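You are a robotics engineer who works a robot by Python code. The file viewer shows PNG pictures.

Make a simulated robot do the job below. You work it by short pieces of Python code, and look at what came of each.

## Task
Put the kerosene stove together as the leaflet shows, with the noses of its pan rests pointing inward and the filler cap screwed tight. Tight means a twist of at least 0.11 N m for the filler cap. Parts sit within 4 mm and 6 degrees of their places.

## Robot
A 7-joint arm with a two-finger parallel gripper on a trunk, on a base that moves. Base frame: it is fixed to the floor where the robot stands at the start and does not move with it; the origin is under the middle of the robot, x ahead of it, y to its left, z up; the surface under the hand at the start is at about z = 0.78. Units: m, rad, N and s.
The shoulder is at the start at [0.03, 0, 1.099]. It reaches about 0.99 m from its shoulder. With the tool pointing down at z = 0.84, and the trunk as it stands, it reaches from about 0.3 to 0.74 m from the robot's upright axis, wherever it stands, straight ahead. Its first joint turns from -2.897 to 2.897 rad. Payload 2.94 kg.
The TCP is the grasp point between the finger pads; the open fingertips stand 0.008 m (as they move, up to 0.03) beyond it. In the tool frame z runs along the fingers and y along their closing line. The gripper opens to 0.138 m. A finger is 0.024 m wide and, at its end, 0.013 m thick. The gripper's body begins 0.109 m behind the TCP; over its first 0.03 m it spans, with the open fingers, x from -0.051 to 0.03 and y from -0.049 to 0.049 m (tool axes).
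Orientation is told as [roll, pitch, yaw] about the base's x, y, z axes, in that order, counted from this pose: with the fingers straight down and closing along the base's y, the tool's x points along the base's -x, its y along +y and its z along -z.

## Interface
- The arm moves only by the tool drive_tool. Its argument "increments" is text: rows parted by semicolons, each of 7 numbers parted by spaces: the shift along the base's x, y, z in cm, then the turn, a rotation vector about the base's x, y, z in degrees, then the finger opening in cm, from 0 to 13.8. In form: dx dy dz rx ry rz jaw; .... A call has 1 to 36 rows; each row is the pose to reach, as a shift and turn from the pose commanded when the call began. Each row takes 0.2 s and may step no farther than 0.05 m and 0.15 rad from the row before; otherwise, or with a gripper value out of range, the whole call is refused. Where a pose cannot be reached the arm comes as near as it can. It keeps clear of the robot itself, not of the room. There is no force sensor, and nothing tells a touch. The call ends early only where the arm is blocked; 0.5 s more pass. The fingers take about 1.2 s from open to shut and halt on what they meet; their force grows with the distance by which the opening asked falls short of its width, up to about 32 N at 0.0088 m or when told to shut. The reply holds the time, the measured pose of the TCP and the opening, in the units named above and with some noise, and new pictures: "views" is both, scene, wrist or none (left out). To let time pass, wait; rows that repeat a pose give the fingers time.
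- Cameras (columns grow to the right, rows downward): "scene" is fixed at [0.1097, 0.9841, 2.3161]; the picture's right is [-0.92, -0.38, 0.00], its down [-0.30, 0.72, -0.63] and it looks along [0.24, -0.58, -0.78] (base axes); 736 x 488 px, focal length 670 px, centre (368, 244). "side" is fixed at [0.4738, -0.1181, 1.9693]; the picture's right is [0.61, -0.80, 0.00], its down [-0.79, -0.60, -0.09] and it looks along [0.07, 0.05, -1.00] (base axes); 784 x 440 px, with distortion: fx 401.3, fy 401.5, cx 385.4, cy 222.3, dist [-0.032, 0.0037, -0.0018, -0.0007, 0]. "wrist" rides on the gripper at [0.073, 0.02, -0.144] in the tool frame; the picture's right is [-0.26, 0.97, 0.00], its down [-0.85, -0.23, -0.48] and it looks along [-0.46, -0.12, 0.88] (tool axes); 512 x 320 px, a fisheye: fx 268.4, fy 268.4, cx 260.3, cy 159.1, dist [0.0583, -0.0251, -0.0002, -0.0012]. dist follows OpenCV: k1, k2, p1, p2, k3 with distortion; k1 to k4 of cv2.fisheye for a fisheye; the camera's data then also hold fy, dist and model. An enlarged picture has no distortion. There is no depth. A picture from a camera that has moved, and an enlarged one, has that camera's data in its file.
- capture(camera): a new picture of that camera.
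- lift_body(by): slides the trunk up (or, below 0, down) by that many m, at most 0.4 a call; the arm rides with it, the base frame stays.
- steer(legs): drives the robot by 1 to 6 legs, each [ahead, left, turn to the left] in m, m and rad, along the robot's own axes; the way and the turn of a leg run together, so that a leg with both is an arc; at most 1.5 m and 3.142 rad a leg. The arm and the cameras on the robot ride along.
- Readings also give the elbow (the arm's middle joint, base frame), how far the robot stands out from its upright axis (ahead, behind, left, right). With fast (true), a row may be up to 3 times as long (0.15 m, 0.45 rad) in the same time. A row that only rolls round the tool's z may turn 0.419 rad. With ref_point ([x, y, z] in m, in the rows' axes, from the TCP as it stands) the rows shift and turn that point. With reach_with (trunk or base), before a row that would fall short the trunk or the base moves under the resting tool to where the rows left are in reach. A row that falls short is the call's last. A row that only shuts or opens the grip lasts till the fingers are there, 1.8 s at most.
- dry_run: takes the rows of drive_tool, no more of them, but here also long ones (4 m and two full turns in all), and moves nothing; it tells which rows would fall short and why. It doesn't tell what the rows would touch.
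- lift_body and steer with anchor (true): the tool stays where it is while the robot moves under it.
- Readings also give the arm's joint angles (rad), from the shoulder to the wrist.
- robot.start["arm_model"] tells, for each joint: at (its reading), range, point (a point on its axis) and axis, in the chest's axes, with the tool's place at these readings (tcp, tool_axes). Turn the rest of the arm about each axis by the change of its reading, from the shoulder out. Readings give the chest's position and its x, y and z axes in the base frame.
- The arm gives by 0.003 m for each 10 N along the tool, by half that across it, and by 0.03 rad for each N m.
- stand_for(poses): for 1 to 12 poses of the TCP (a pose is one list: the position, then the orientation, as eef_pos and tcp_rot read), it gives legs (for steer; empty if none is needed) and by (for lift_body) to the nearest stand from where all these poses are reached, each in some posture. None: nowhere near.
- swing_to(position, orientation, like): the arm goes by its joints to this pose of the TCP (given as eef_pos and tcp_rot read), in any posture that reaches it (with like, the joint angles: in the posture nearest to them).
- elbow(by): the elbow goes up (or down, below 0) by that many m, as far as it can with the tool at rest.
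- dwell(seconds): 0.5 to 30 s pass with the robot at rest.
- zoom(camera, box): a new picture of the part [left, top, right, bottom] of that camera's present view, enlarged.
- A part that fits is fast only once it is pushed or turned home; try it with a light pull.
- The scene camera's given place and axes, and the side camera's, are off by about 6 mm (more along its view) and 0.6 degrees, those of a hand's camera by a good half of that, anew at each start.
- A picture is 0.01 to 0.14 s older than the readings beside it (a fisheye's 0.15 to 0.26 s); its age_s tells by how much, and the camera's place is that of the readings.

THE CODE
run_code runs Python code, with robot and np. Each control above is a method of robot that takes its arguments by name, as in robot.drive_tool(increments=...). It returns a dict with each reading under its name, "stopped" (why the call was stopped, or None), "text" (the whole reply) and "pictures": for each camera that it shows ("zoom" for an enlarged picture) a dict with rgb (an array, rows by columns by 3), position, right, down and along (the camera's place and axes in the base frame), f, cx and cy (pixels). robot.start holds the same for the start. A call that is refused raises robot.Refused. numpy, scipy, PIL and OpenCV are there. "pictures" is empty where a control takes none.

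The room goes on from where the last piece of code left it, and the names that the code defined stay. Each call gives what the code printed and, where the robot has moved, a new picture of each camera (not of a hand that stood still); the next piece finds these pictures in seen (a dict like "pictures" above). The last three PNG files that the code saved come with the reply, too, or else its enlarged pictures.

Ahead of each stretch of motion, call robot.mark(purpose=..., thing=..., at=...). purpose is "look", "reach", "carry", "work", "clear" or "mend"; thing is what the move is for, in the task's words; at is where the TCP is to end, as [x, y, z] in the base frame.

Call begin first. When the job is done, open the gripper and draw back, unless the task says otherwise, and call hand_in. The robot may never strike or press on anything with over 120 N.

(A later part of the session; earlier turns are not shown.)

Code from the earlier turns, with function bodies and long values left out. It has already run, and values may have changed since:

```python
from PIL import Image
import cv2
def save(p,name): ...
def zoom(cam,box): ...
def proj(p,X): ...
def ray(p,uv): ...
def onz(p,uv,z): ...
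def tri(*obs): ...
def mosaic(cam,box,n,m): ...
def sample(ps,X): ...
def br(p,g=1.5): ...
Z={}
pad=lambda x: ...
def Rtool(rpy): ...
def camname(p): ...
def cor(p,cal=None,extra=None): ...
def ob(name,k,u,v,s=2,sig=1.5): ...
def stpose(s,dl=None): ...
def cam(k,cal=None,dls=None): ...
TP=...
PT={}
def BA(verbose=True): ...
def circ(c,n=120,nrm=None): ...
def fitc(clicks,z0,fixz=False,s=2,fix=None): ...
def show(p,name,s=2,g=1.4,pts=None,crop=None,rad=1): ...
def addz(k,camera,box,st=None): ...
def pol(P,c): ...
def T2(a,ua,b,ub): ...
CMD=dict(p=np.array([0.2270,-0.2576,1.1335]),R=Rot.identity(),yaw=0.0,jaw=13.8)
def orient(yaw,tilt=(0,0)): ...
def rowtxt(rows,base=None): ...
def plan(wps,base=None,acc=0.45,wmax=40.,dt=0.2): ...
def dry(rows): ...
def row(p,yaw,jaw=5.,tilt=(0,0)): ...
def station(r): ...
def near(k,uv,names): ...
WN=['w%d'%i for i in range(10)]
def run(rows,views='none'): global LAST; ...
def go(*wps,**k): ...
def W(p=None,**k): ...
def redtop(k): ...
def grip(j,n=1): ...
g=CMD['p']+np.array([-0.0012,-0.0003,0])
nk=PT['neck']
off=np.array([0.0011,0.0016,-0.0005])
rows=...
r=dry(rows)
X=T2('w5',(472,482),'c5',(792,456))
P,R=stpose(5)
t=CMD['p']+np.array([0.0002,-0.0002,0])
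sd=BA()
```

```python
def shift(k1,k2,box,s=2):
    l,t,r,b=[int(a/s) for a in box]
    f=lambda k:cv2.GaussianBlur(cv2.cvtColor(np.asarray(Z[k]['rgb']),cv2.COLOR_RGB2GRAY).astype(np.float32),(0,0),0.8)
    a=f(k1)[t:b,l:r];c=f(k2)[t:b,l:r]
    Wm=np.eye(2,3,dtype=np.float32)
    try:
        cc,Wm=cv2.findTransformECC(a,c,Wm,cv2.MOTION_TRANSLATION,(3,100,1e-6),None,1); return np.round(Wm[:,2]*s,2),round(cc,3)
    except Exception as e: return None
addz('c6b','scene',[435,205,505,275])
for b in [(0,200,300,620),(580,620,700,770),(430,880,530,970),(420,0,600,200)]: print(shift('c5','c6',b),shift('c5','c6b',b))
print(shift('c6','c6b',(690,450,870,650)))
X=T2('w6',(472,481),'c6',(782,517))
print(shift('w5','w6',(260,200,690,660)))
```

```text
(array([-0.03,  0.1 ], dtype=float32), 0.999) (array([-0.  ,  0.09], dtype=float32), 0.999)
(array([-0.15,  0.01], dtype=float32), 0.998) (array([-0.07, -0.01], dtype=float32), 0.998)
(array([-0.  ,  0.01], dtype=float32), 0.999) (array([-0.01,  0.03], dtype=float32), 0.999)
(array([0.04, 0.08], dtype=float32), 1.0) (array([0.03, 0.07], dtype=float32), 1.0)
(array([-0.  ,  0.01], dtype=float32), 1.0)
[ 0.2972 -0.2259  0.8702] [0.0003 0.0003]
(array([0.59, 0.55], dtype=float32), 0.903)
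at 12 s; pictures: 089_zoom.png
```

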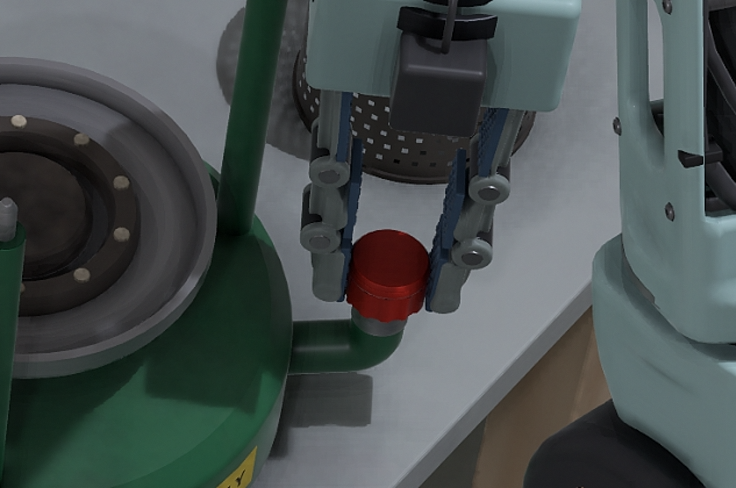

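```python
t=CMD['p'].copy(); t[2]-=0.003; t[1]+=0.0003
go(W(t,v=0.015))
addz('w7','wrist',[205,95,325,215]);addz('c7','scene',[435,205,505,275])
print(shift('c6','c7',(700,450,860,650)),shift('c6','c7',(780,60,980,270)),shift('c6','c7',(0,200,300,620)),shift('w6','w7',(260,200,690,660)))
show('c7','b.png')
```

```text
st 7 t 12.5 pos [0.2981, -0.226, 0.8821] err mm [1.3 0.7 2.6] rot err [-0.0031 -0.0039  0.0024] w 0.0324 
  q [0.62, 0.201, -0.384, 2.464, 0.161, 0.492, -2.971] elbow [0.2089, -0.0481, 1.4487] chest [0.103, 0.0195, 1.0981]
(array([-0.37,  0.36], dtype=float32), 0.99) (array([-0.91,  8.91], dtype=float32), 0.973) (array([0.04, 0.02], dtype=float32), 0.999) (array([ 2.11, 11.79], dtype=float32), 0.951)
at 12 s; pictures: scene, wrist, side, b.png
```

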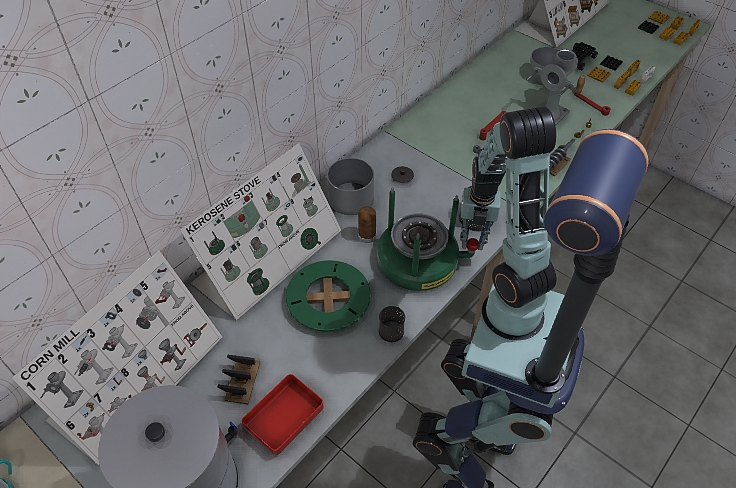

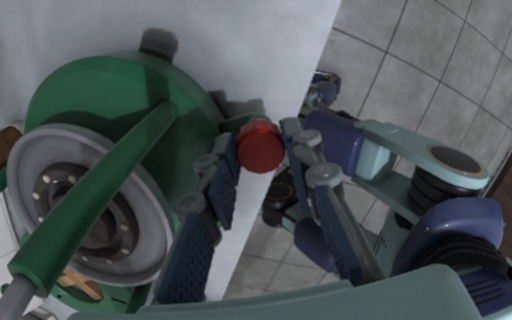

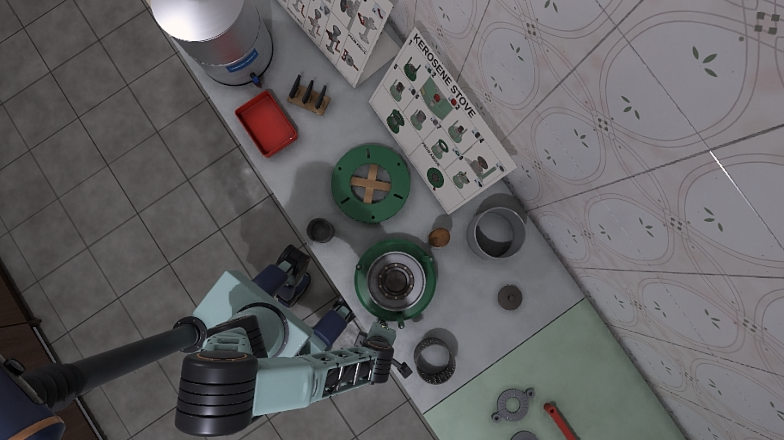

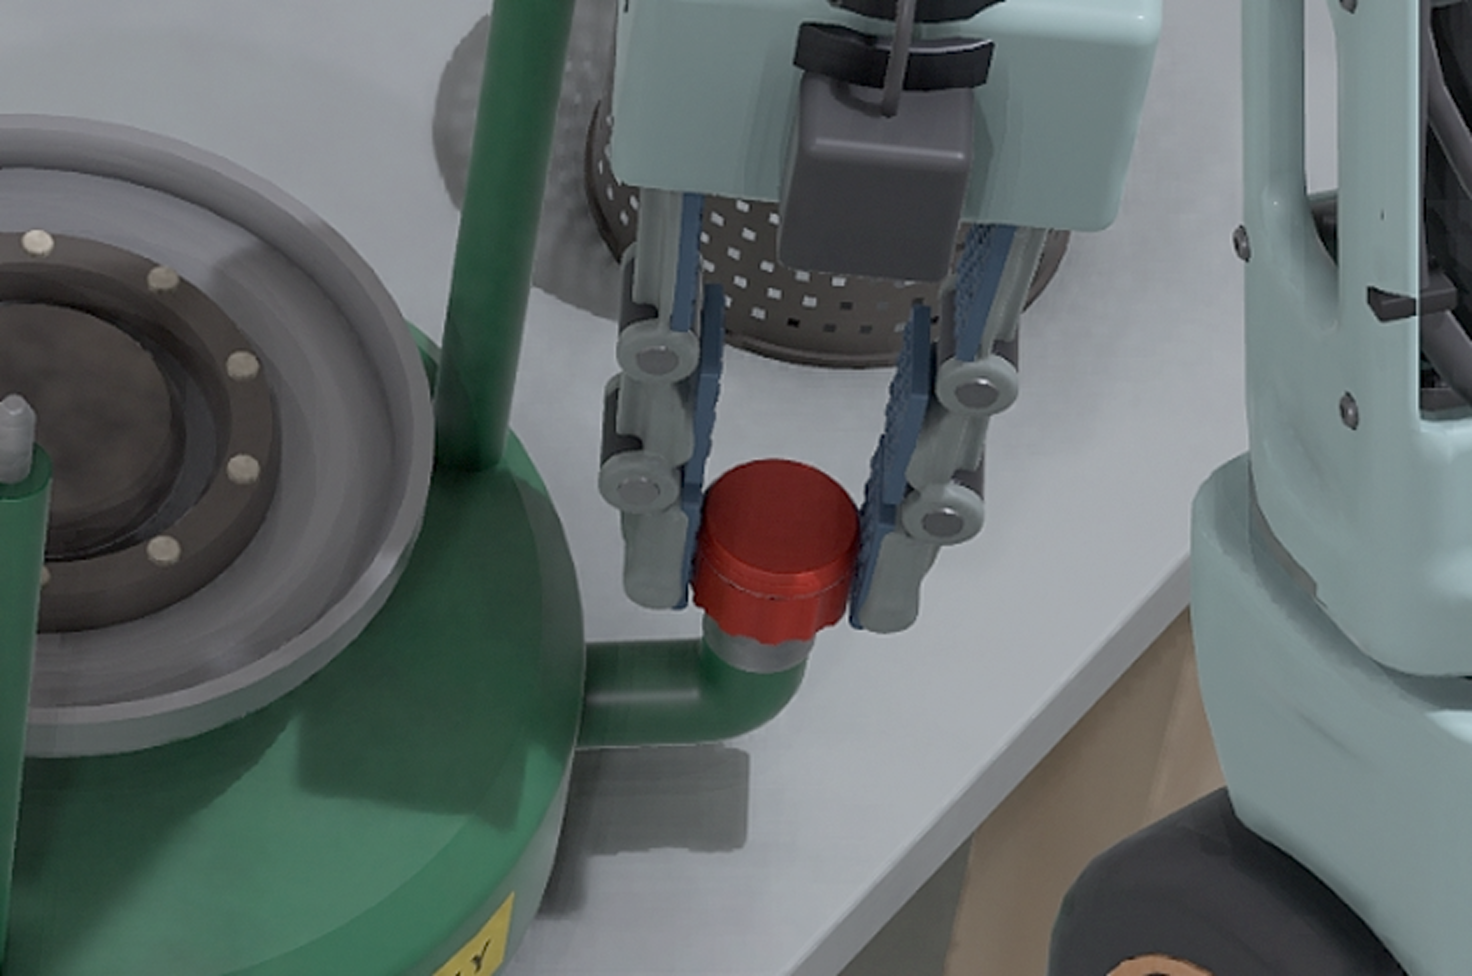

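```python
robot.mark(purpose='work',thing='filler cap',at=[0.2975,-0.2253,0.879])
def roll(y1,step=19.,jaw=None,jaw_end=None):
    y0=CMD['yaw']; n=int(np.ceil(abs(y1-y0)/step))+1
    w=np.ones(n); w[0]=w[-1]=0.5; s=np.cumsum(w)/w.sum()
    return [(CMD['p'].copy(),y0+(y1-y0)*a,CMD['jaw'] if jaw is None else jaw,CMD.get('tilt',(0,0))) for a in s]
rows=roll(-148)
r=dry(rows)
if 'every row' in r['text']:
    run(rows)
    addz('w8','wrist',[205,95,325,215]);addz('c8','scene',[435,205,505,275])
    print(shift('c7','c8',(0,200,300,620)),shift('c7','c8',(430,880,530,970)))
    show('w8','a.png');show('c8','b.png')
```

```text
every row is in reach
st 8 t 15.8 pos [0.2986, -0.2247, 0.8795] err mm [1.8 2.  0. ] rot err [ 0.0041 -0.001  -0.0019] w 0.0324 
  q [-0.183, 0.595, -1.328, 2.463, 0.915, 0.757, 0.73] elbow [0.3449, 0.0266, 1.3924] chest [0.103, 0.0199, 1.0984]
(array([ 0.12, -0.48], dtype=float32), 0.965) (array([-0.65,  0.66], dtype=float32), 0.902)
at 16 s; pictures: scene, wrist, side, a.png, b.png
```

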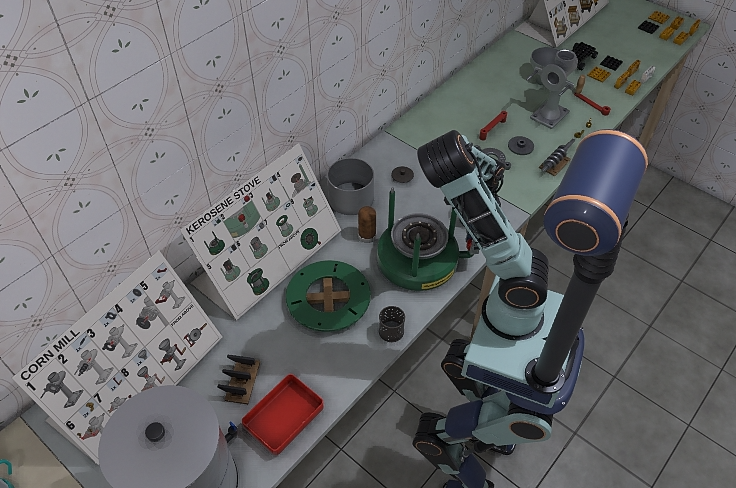

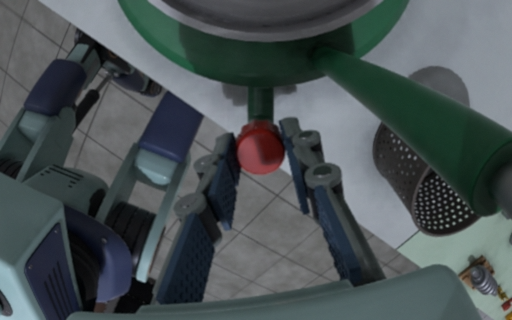

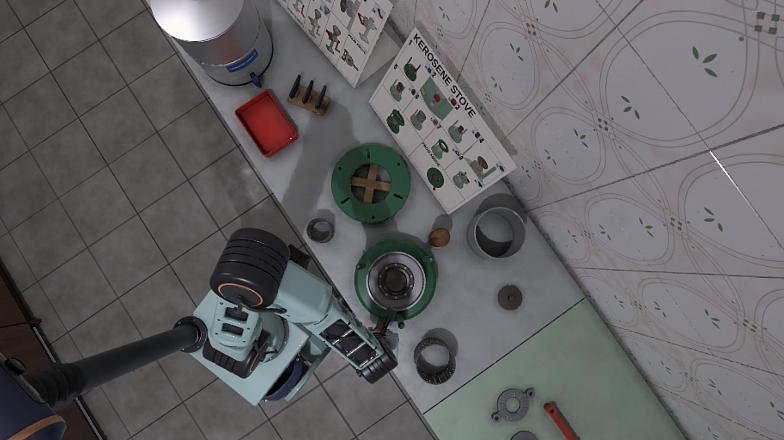

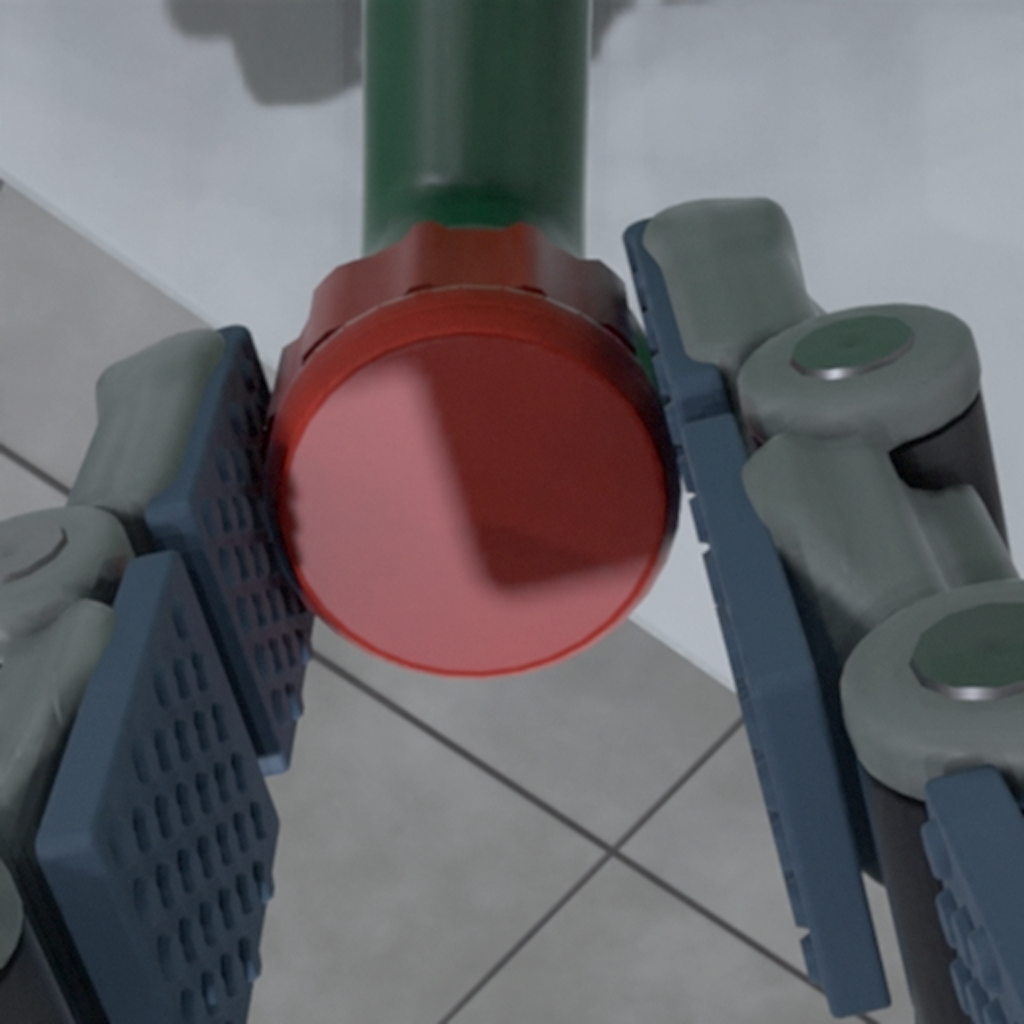

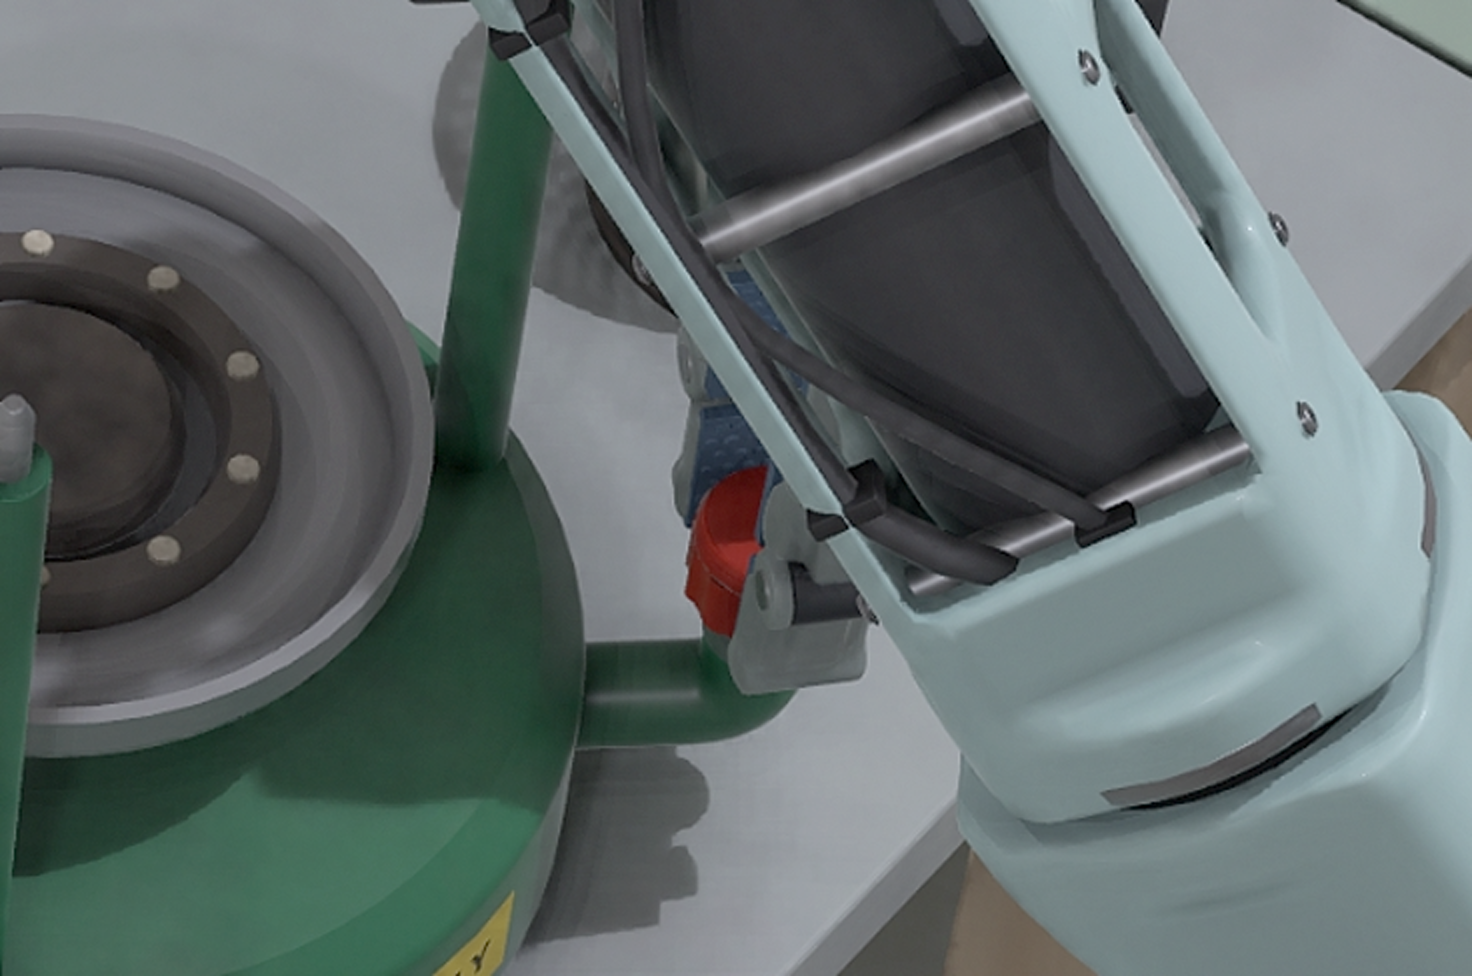

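```python
t=CMD['p']+np.array([-0.0004,-0.0003,0.0005])
rows=[(CMD['p'].copy(),CMD['yaw'],4.8,(0,0))]
rr=roll(95,step=22,jaw=4.8); rows+=rr+[(t,95,4.8,(0,0))]
r=dry(rows)
if 'every row' in r['text']:
    run(rows[:-1])
    addz('w9','wrist',[205,95,325,215]);addz('c9','scene',[435,205,505,275])
    show('w9','a.png');show('c9','b.png')
```

```text
every row is in reach
st 9 t 19.3 pos [0.2968, -0.2264, 0.8786] err mm [ 0.   0.3 -0.9] rot err [-0.0021  0.0008  0.0029] w 0.0478 
  q [0.611, 0.215, -0.394, 2.463, 0.175, 0.487, -2.813] elbow [0.2158, -0.0533, 1.4434] chest [0.1035, 0.0193, 1.0994]
at 19 s; pictures: scene, wrist, side, a.png, b.png
```

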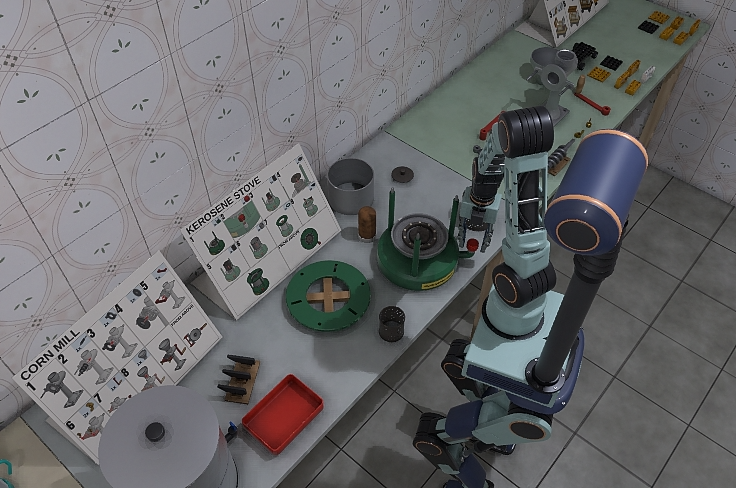

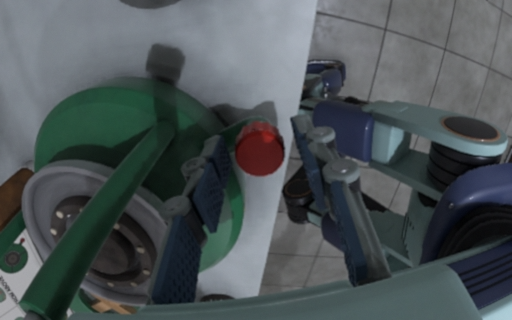

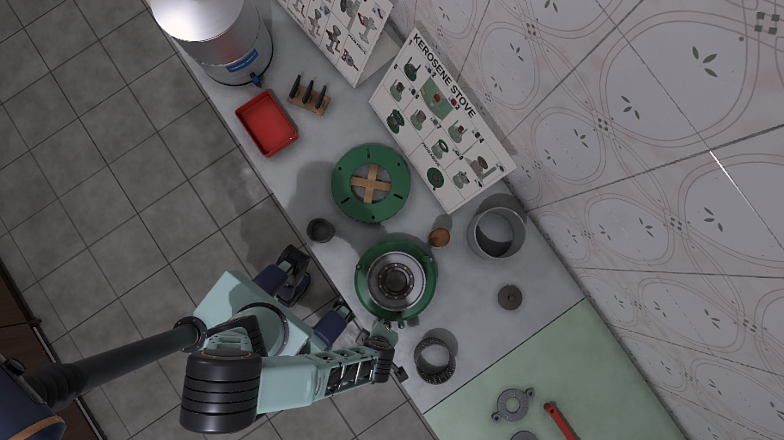

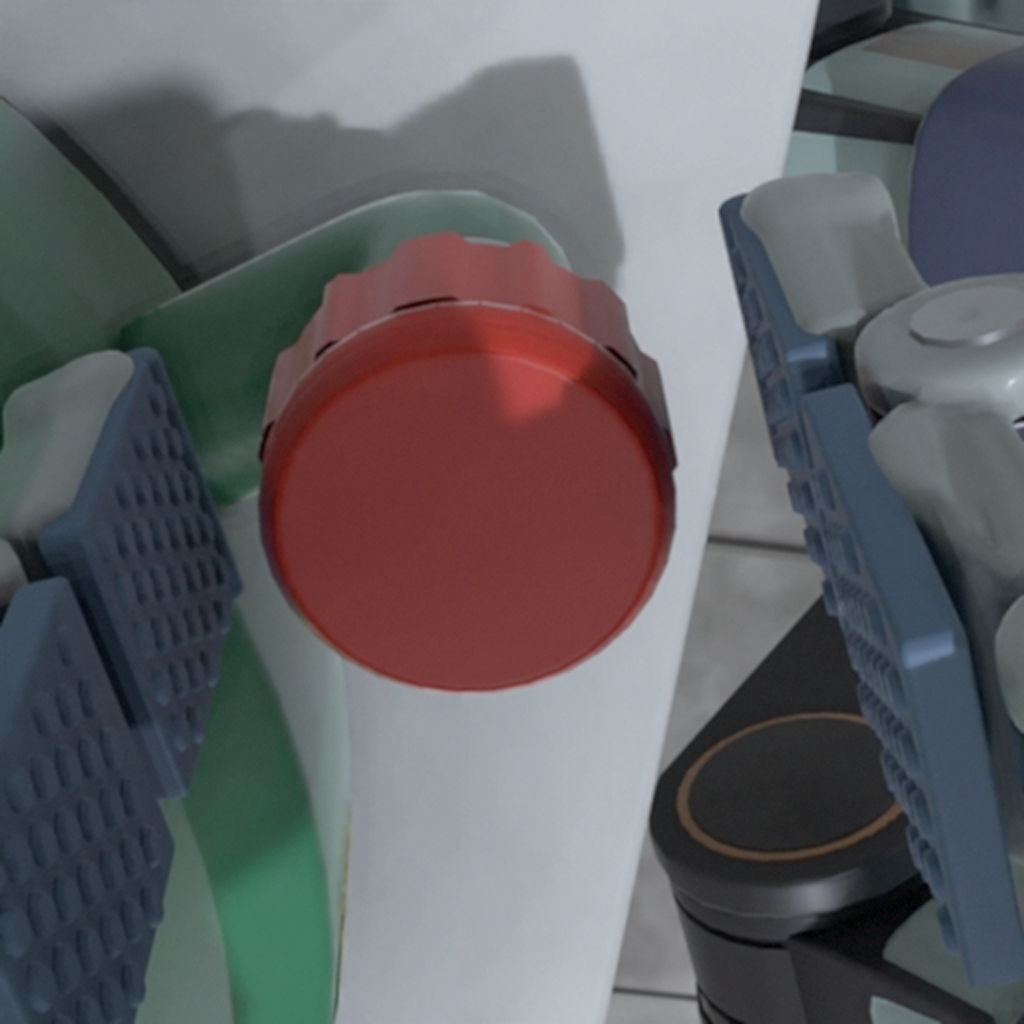

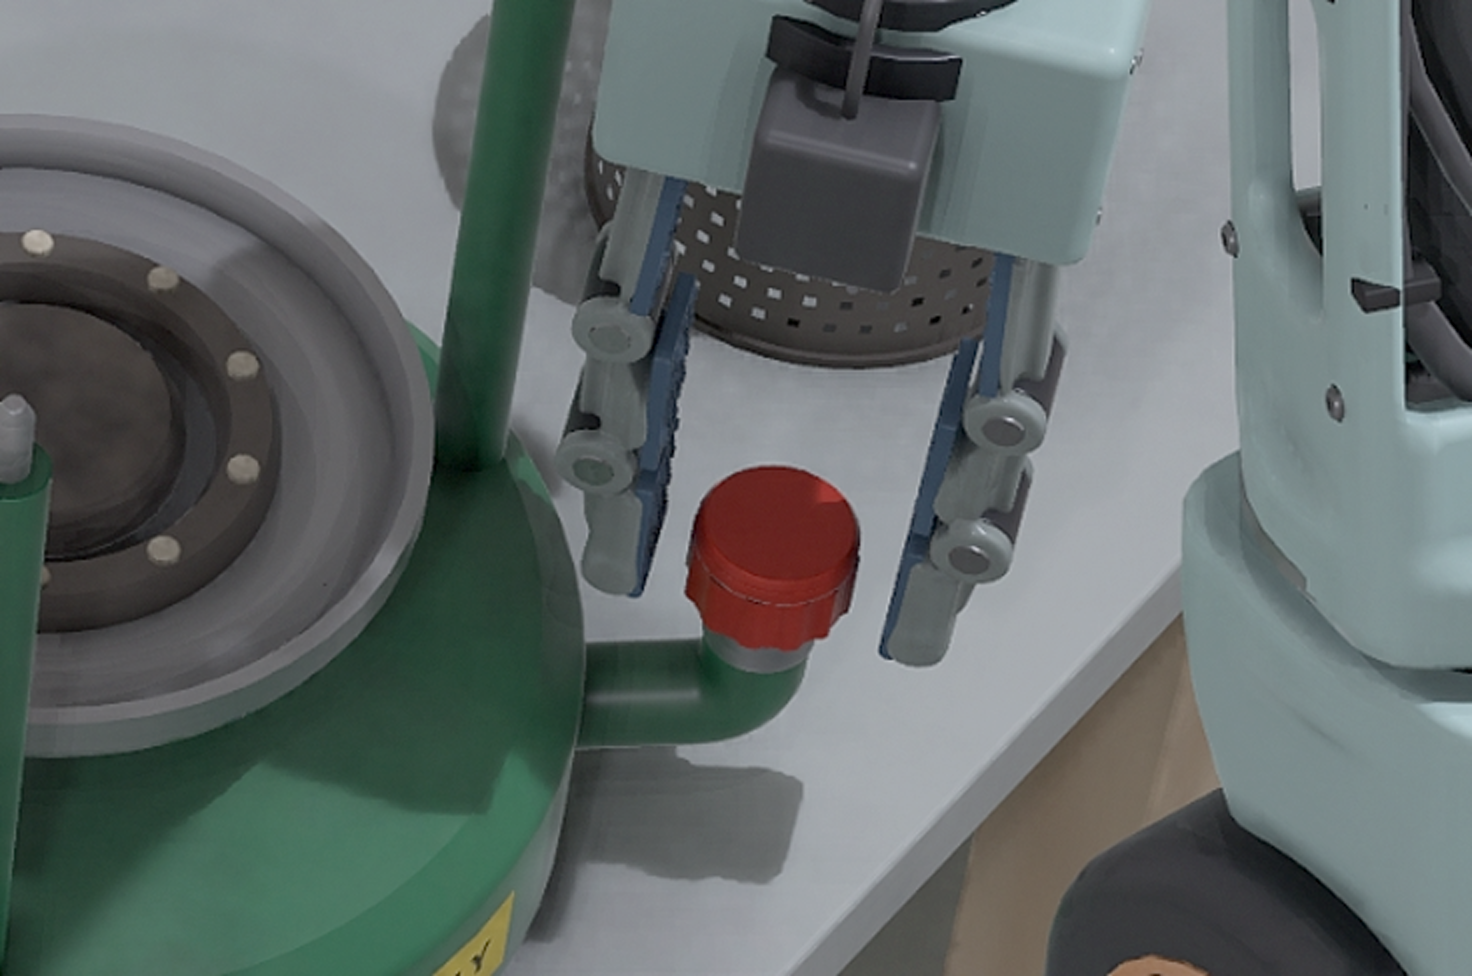

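```python
t=CMD['p']+np.array([0.0004,0.0006,0.0])
run([(t,95,4.8,(0,0)),(t,95,2.8,(0,0))])
addz('w10','wrist',[205,95,325,215])
run(roll(-10))
addz('w11','wrist',[205,95,325,215]);addz('c11','scene',[435,205,505,275])
print(shift('c9','c11',(0,200,300,620)),shift('c9','c11',(430,880,530,970)))
Image.fromarray(np.vstack([show('w10',None)[150:700],show('w11',None)[150:700]])).save('a.png');show('c11','b.png')
```

```text
st 10 t 19.9 pos [0.2969, -0.226, 0.8785] err mm [-0.3  0.1 -1. ] rot err [-0.0019 -0.0012  0.0029] w 0.0325 
  q [0.609, 0.213, -0.394, 2.466, 0.175, 0.485, -2.81] elbow [0.211, -0.0535, 1.4438] chest [0.1035, 0.0193, 1.0994]
st 11 t 21.7 pos [0.2962, -0.2259, 0.8776] err mm [-1.   0.2 -1.9] rot err [ 0.0021  0.0006 -0.0025] w 0.0325 
  q [0.253, 0.271, -0.778, 2.468, 0.389, 0.513, -1.18] elbow [0.2408, -0.0345, 1.4397] chest [0.1036, 0.019, 1.099]
(array([-0.03, -0.17], dtype=float32), 0.997) (array([ 0.14, -0.9 ], dtype=float32), 0.826)
at 22 s; pictures: scene, wrist, side, a.png, b.png
```

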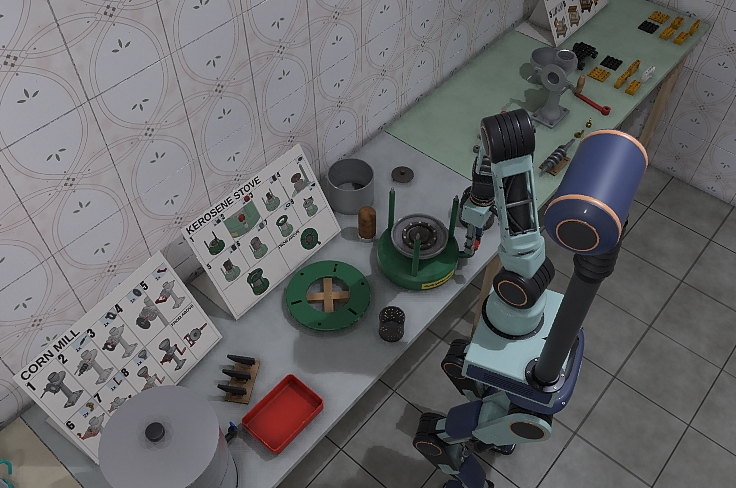

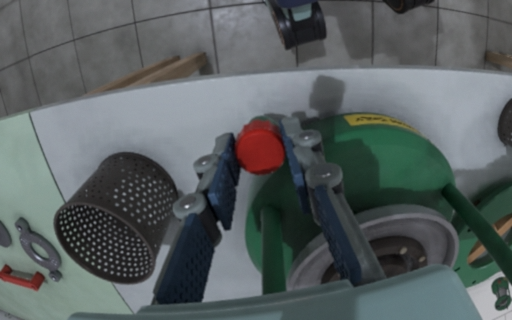

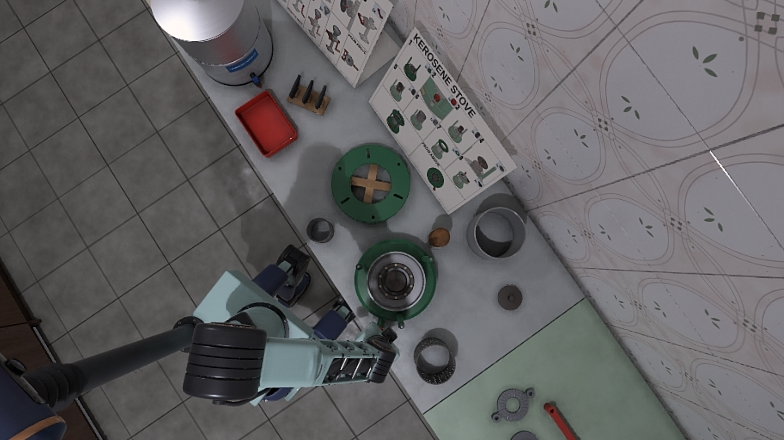

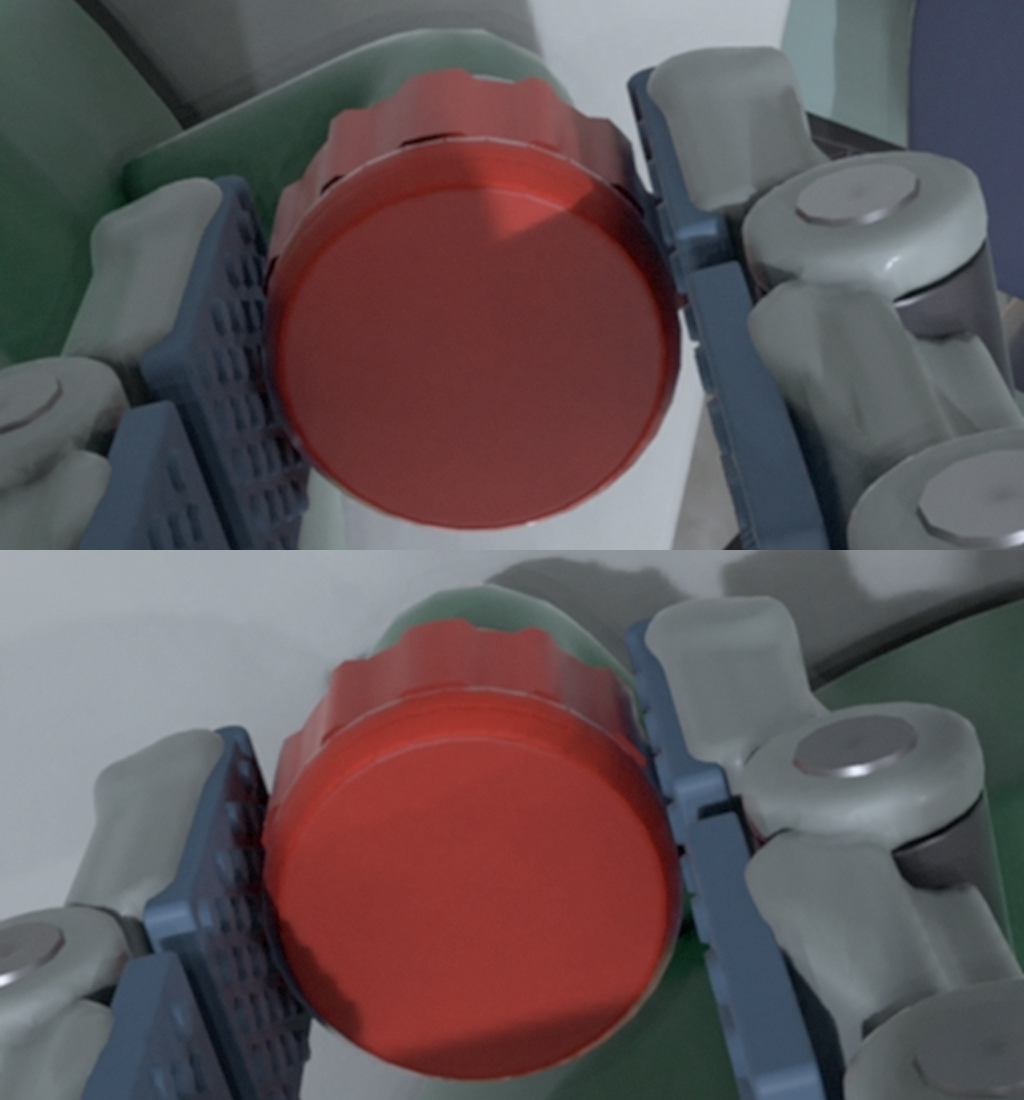

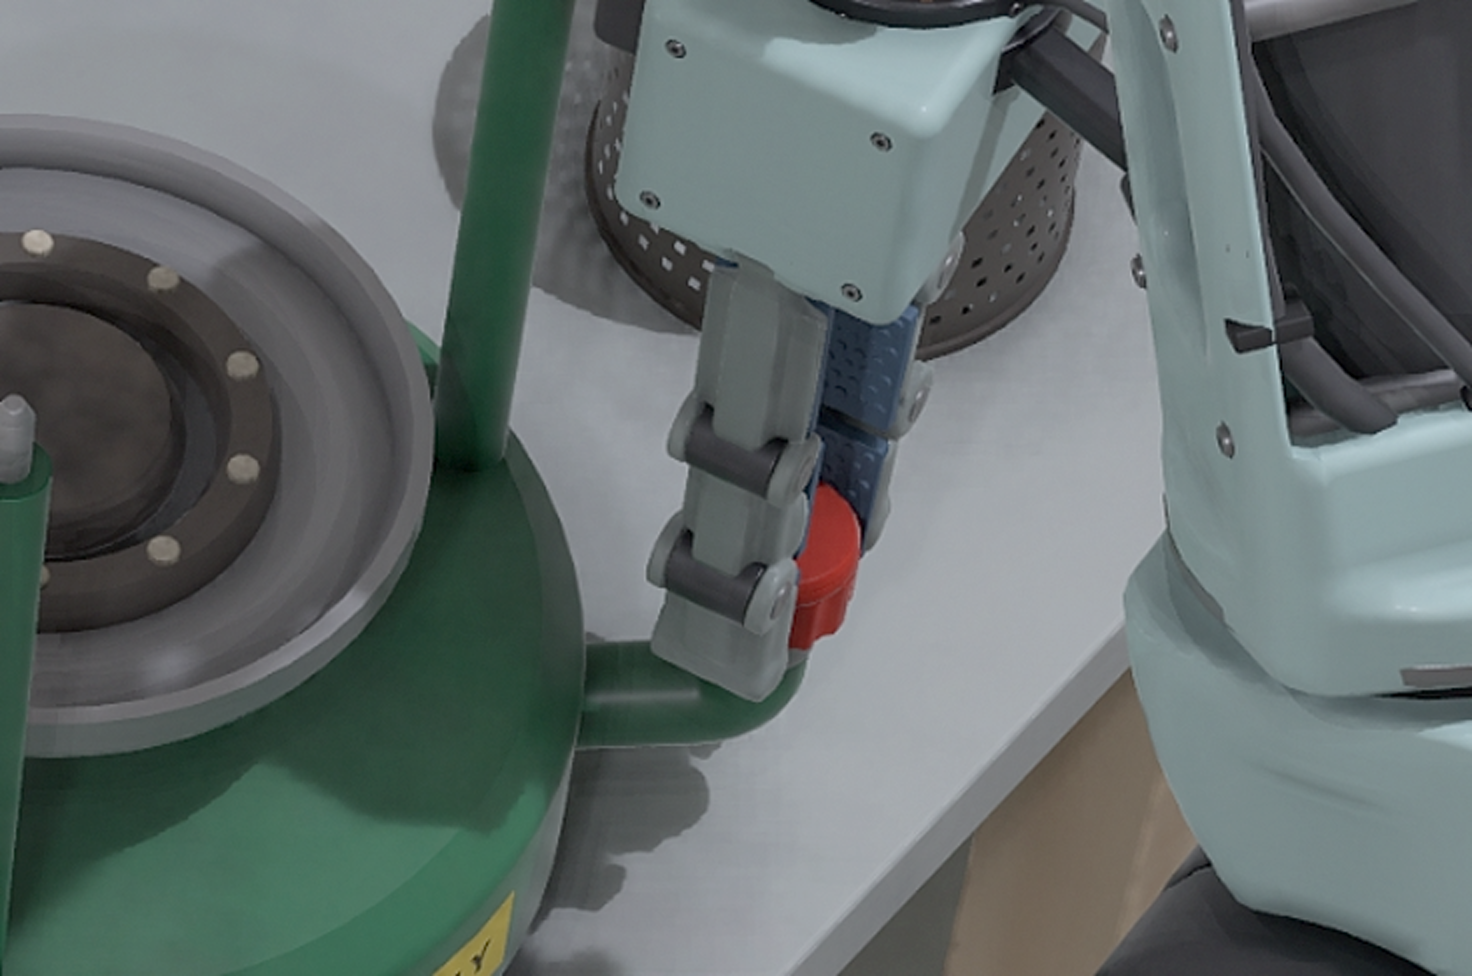

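```python
def screw(y1,dz,step=19.):
    t=CMD['p']+np.array([0,0,dz]); y0=CMD['yaw']-8; n=int(np.ceil(abs(y1-y0)/step+0.5))
    w=np.ones(n); w[-1]=0.5; s=np.cumsum(w)/w.sum()
    return [(t,y0,CMD['jaw'],(0,0))]+[(t,y0+(y1-y0)*a,CMD['jaw'],(0,0)) for a in s]
run(screw(-147,-0.002))
addz('w12','wrist',[205,95,325,215]);addz('c12','scene',[435,205,505,275])
print(shift('c9','c12',(0,200,300,620)),shift('c9','c12',(430,880,530,970)))
Image.fromarray(np.vstack([show('w11',None)[150:700],show('w12',None)[150:700]])).save('a.png');show('c12','b.png')
```

```text
st 12 t 24.3 pos [0.2982, -0.2249, 0.8765] err mm [ 1.   1.2 -1. ] rot err [-0.0006 -0.0028 -0.0014] w 0.0325 
  q [-0.168, 0.581, -1.304, 2.471, 0.922, 0.731, 0.705] elbow [0.343, 0.0225, 1.3944] chest [0.1037, 0.0191, 1.0994]
(array([ 0.08, -0.38], dtype=float32), 0.975) (array([-0.53,  0.7 ], dtype=float32), 0.918)
at 24 s; pictures: scene, wrist, side, a.png, b.png
```

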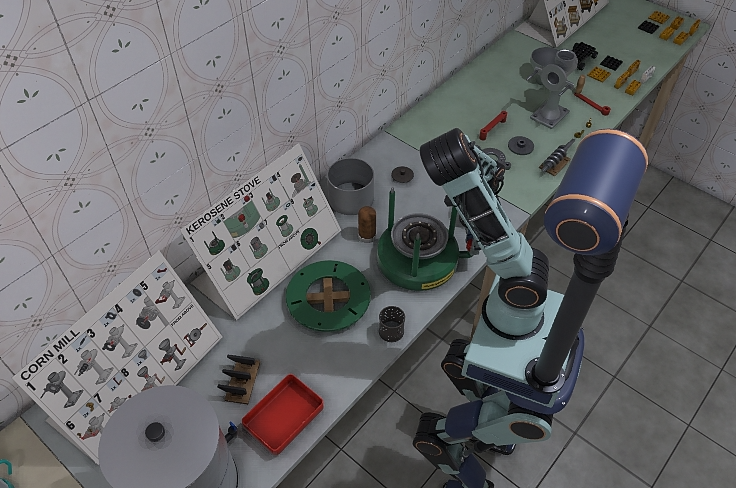

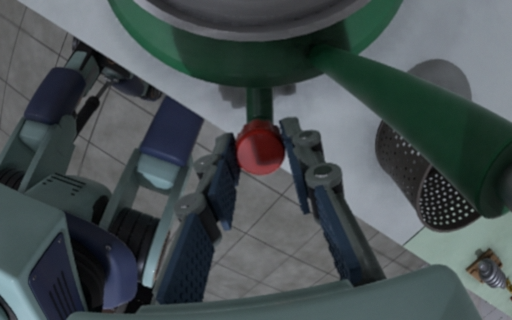

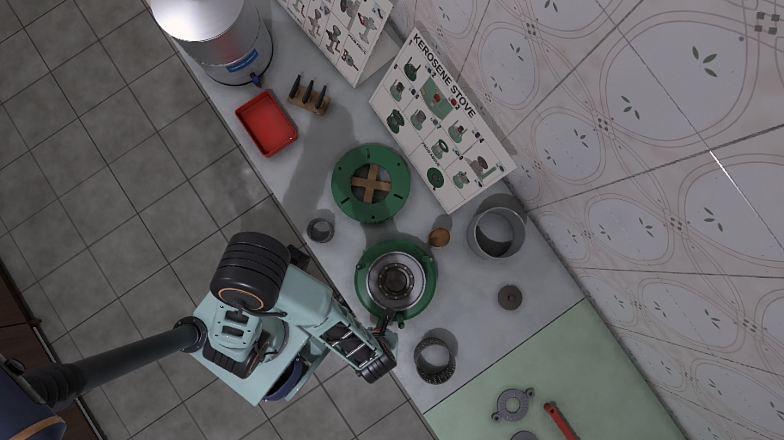

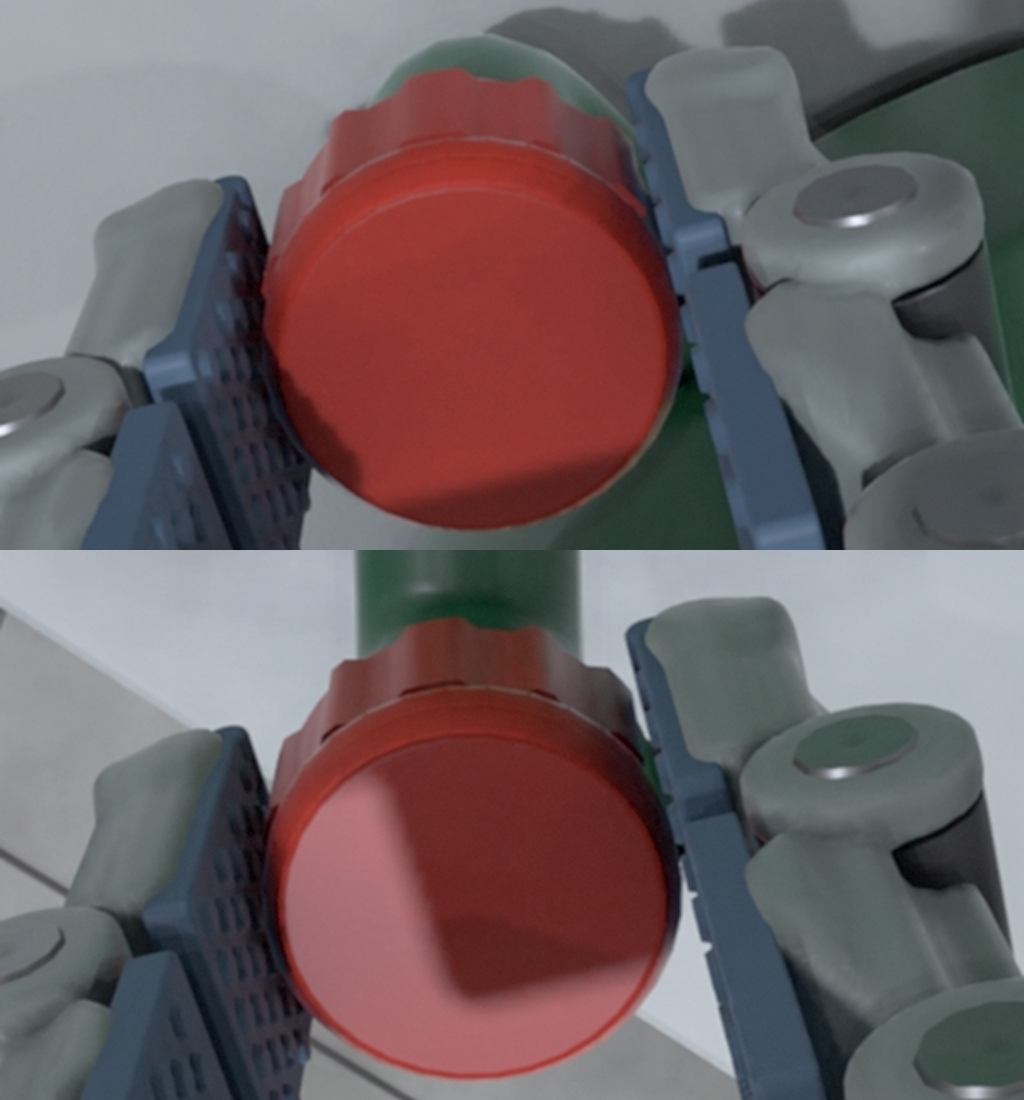

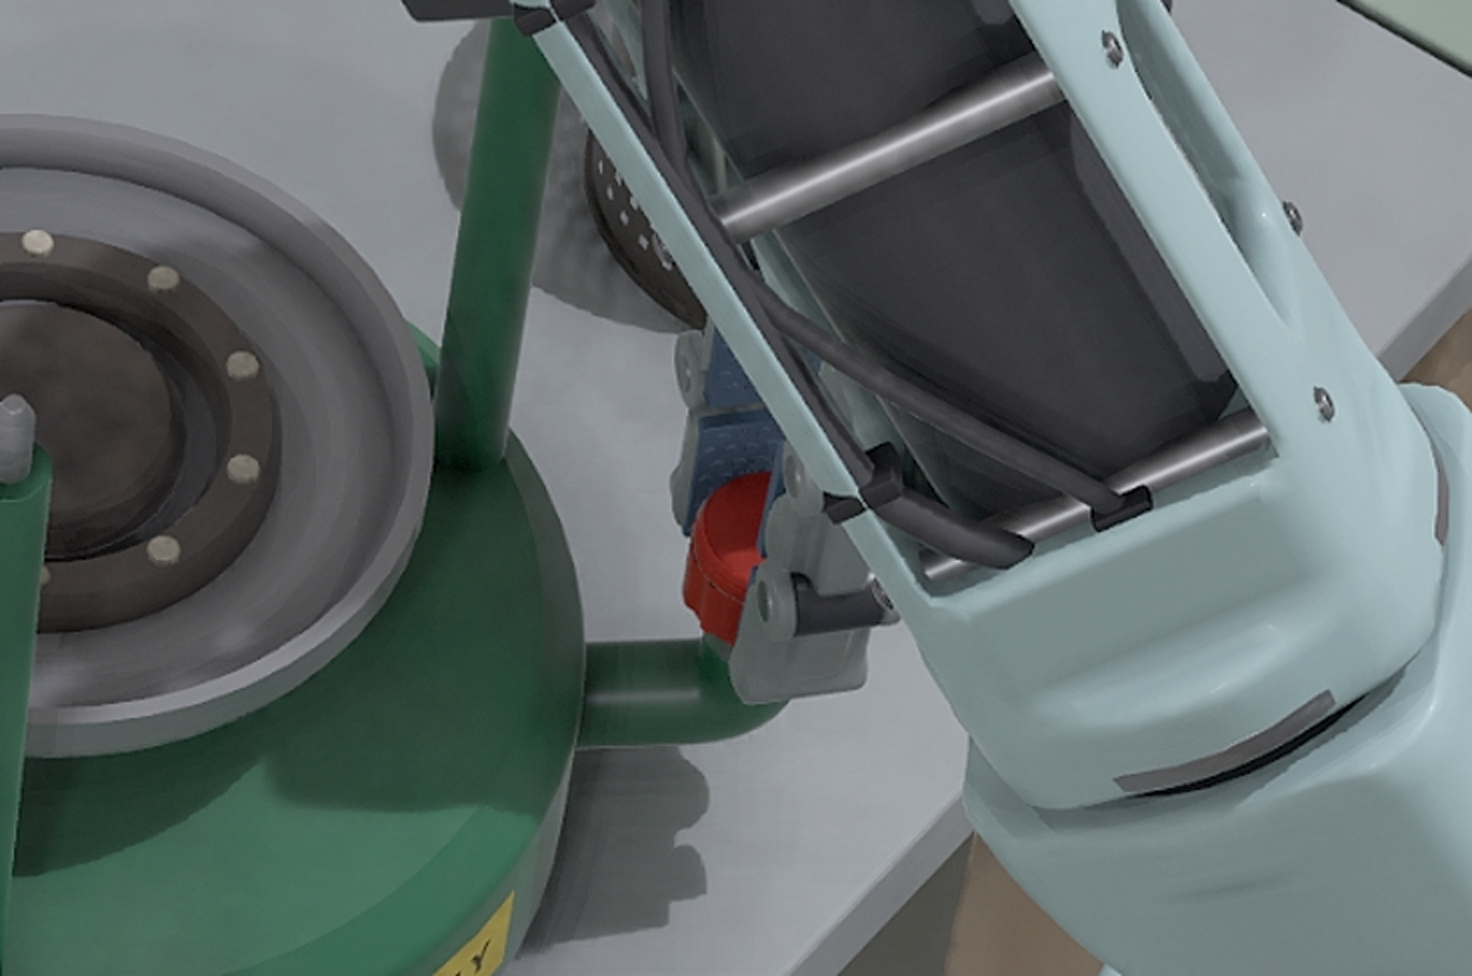

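```python
rows=[(CMD['p'].copy(),CMD['yaw'],4.8,(0,0))]+roll(95,step=22,jaw=4.8)+[(CMD['p'].copy(),95,2.8,(0,0))]
run(rows)
addz('w13','wrist',[205,95,325,215]);addz('c13','scene',[435,205,505,275])
run(screw(-10,-0.0008))
addz('w14','wrist',[205,95,325,215]);addz('c14','scene',[435,205,505,275])
print(shift('c9','c14',(0,200,300,620)),shift('c9','c14',(430,880,530,970)))
Image.fromarray(np.vstack([show('w13',None)[150:700],show('w14',None)[150:700]])).save('a.png');show('c13','b.png');show('c14','c.png')
```

```text
st 13 t 28.6 pos [0.2979, -0.2254, 0.8794] err mm [0.7 0.7 1.9] rot err [-0.0001  0.001   0.0029] w 0.0325 
  q [0.628, 0.208, -0.375, 2.464, 0.164, 0.489, -2.801] elbow [0.2131, -0.051, 1.4444] chest [0.1033, 0.0206, 1.0986]
st 14 t 31.0 pos [0.2972, -0.2254, 0.8777] err mm [0.  0.7 1. ] rot err [0.0051 0.0001 0.0005] w 0.0325 
  q [0.272, 0.271, -0.761, 2.464, 0.384, 0.517, -1.18] elbow [0.2426, -0.0359, 1.4415] chest [0.104, 0.0197, 1.0986]
(array([ 0.04, -0.15], dtype=float32), 0.997) (array([-0.1, -0.5], dtype=float32), 0.827)
at 31 s; pictures: scene, wrist, side, a.png, b.png, c.png
```

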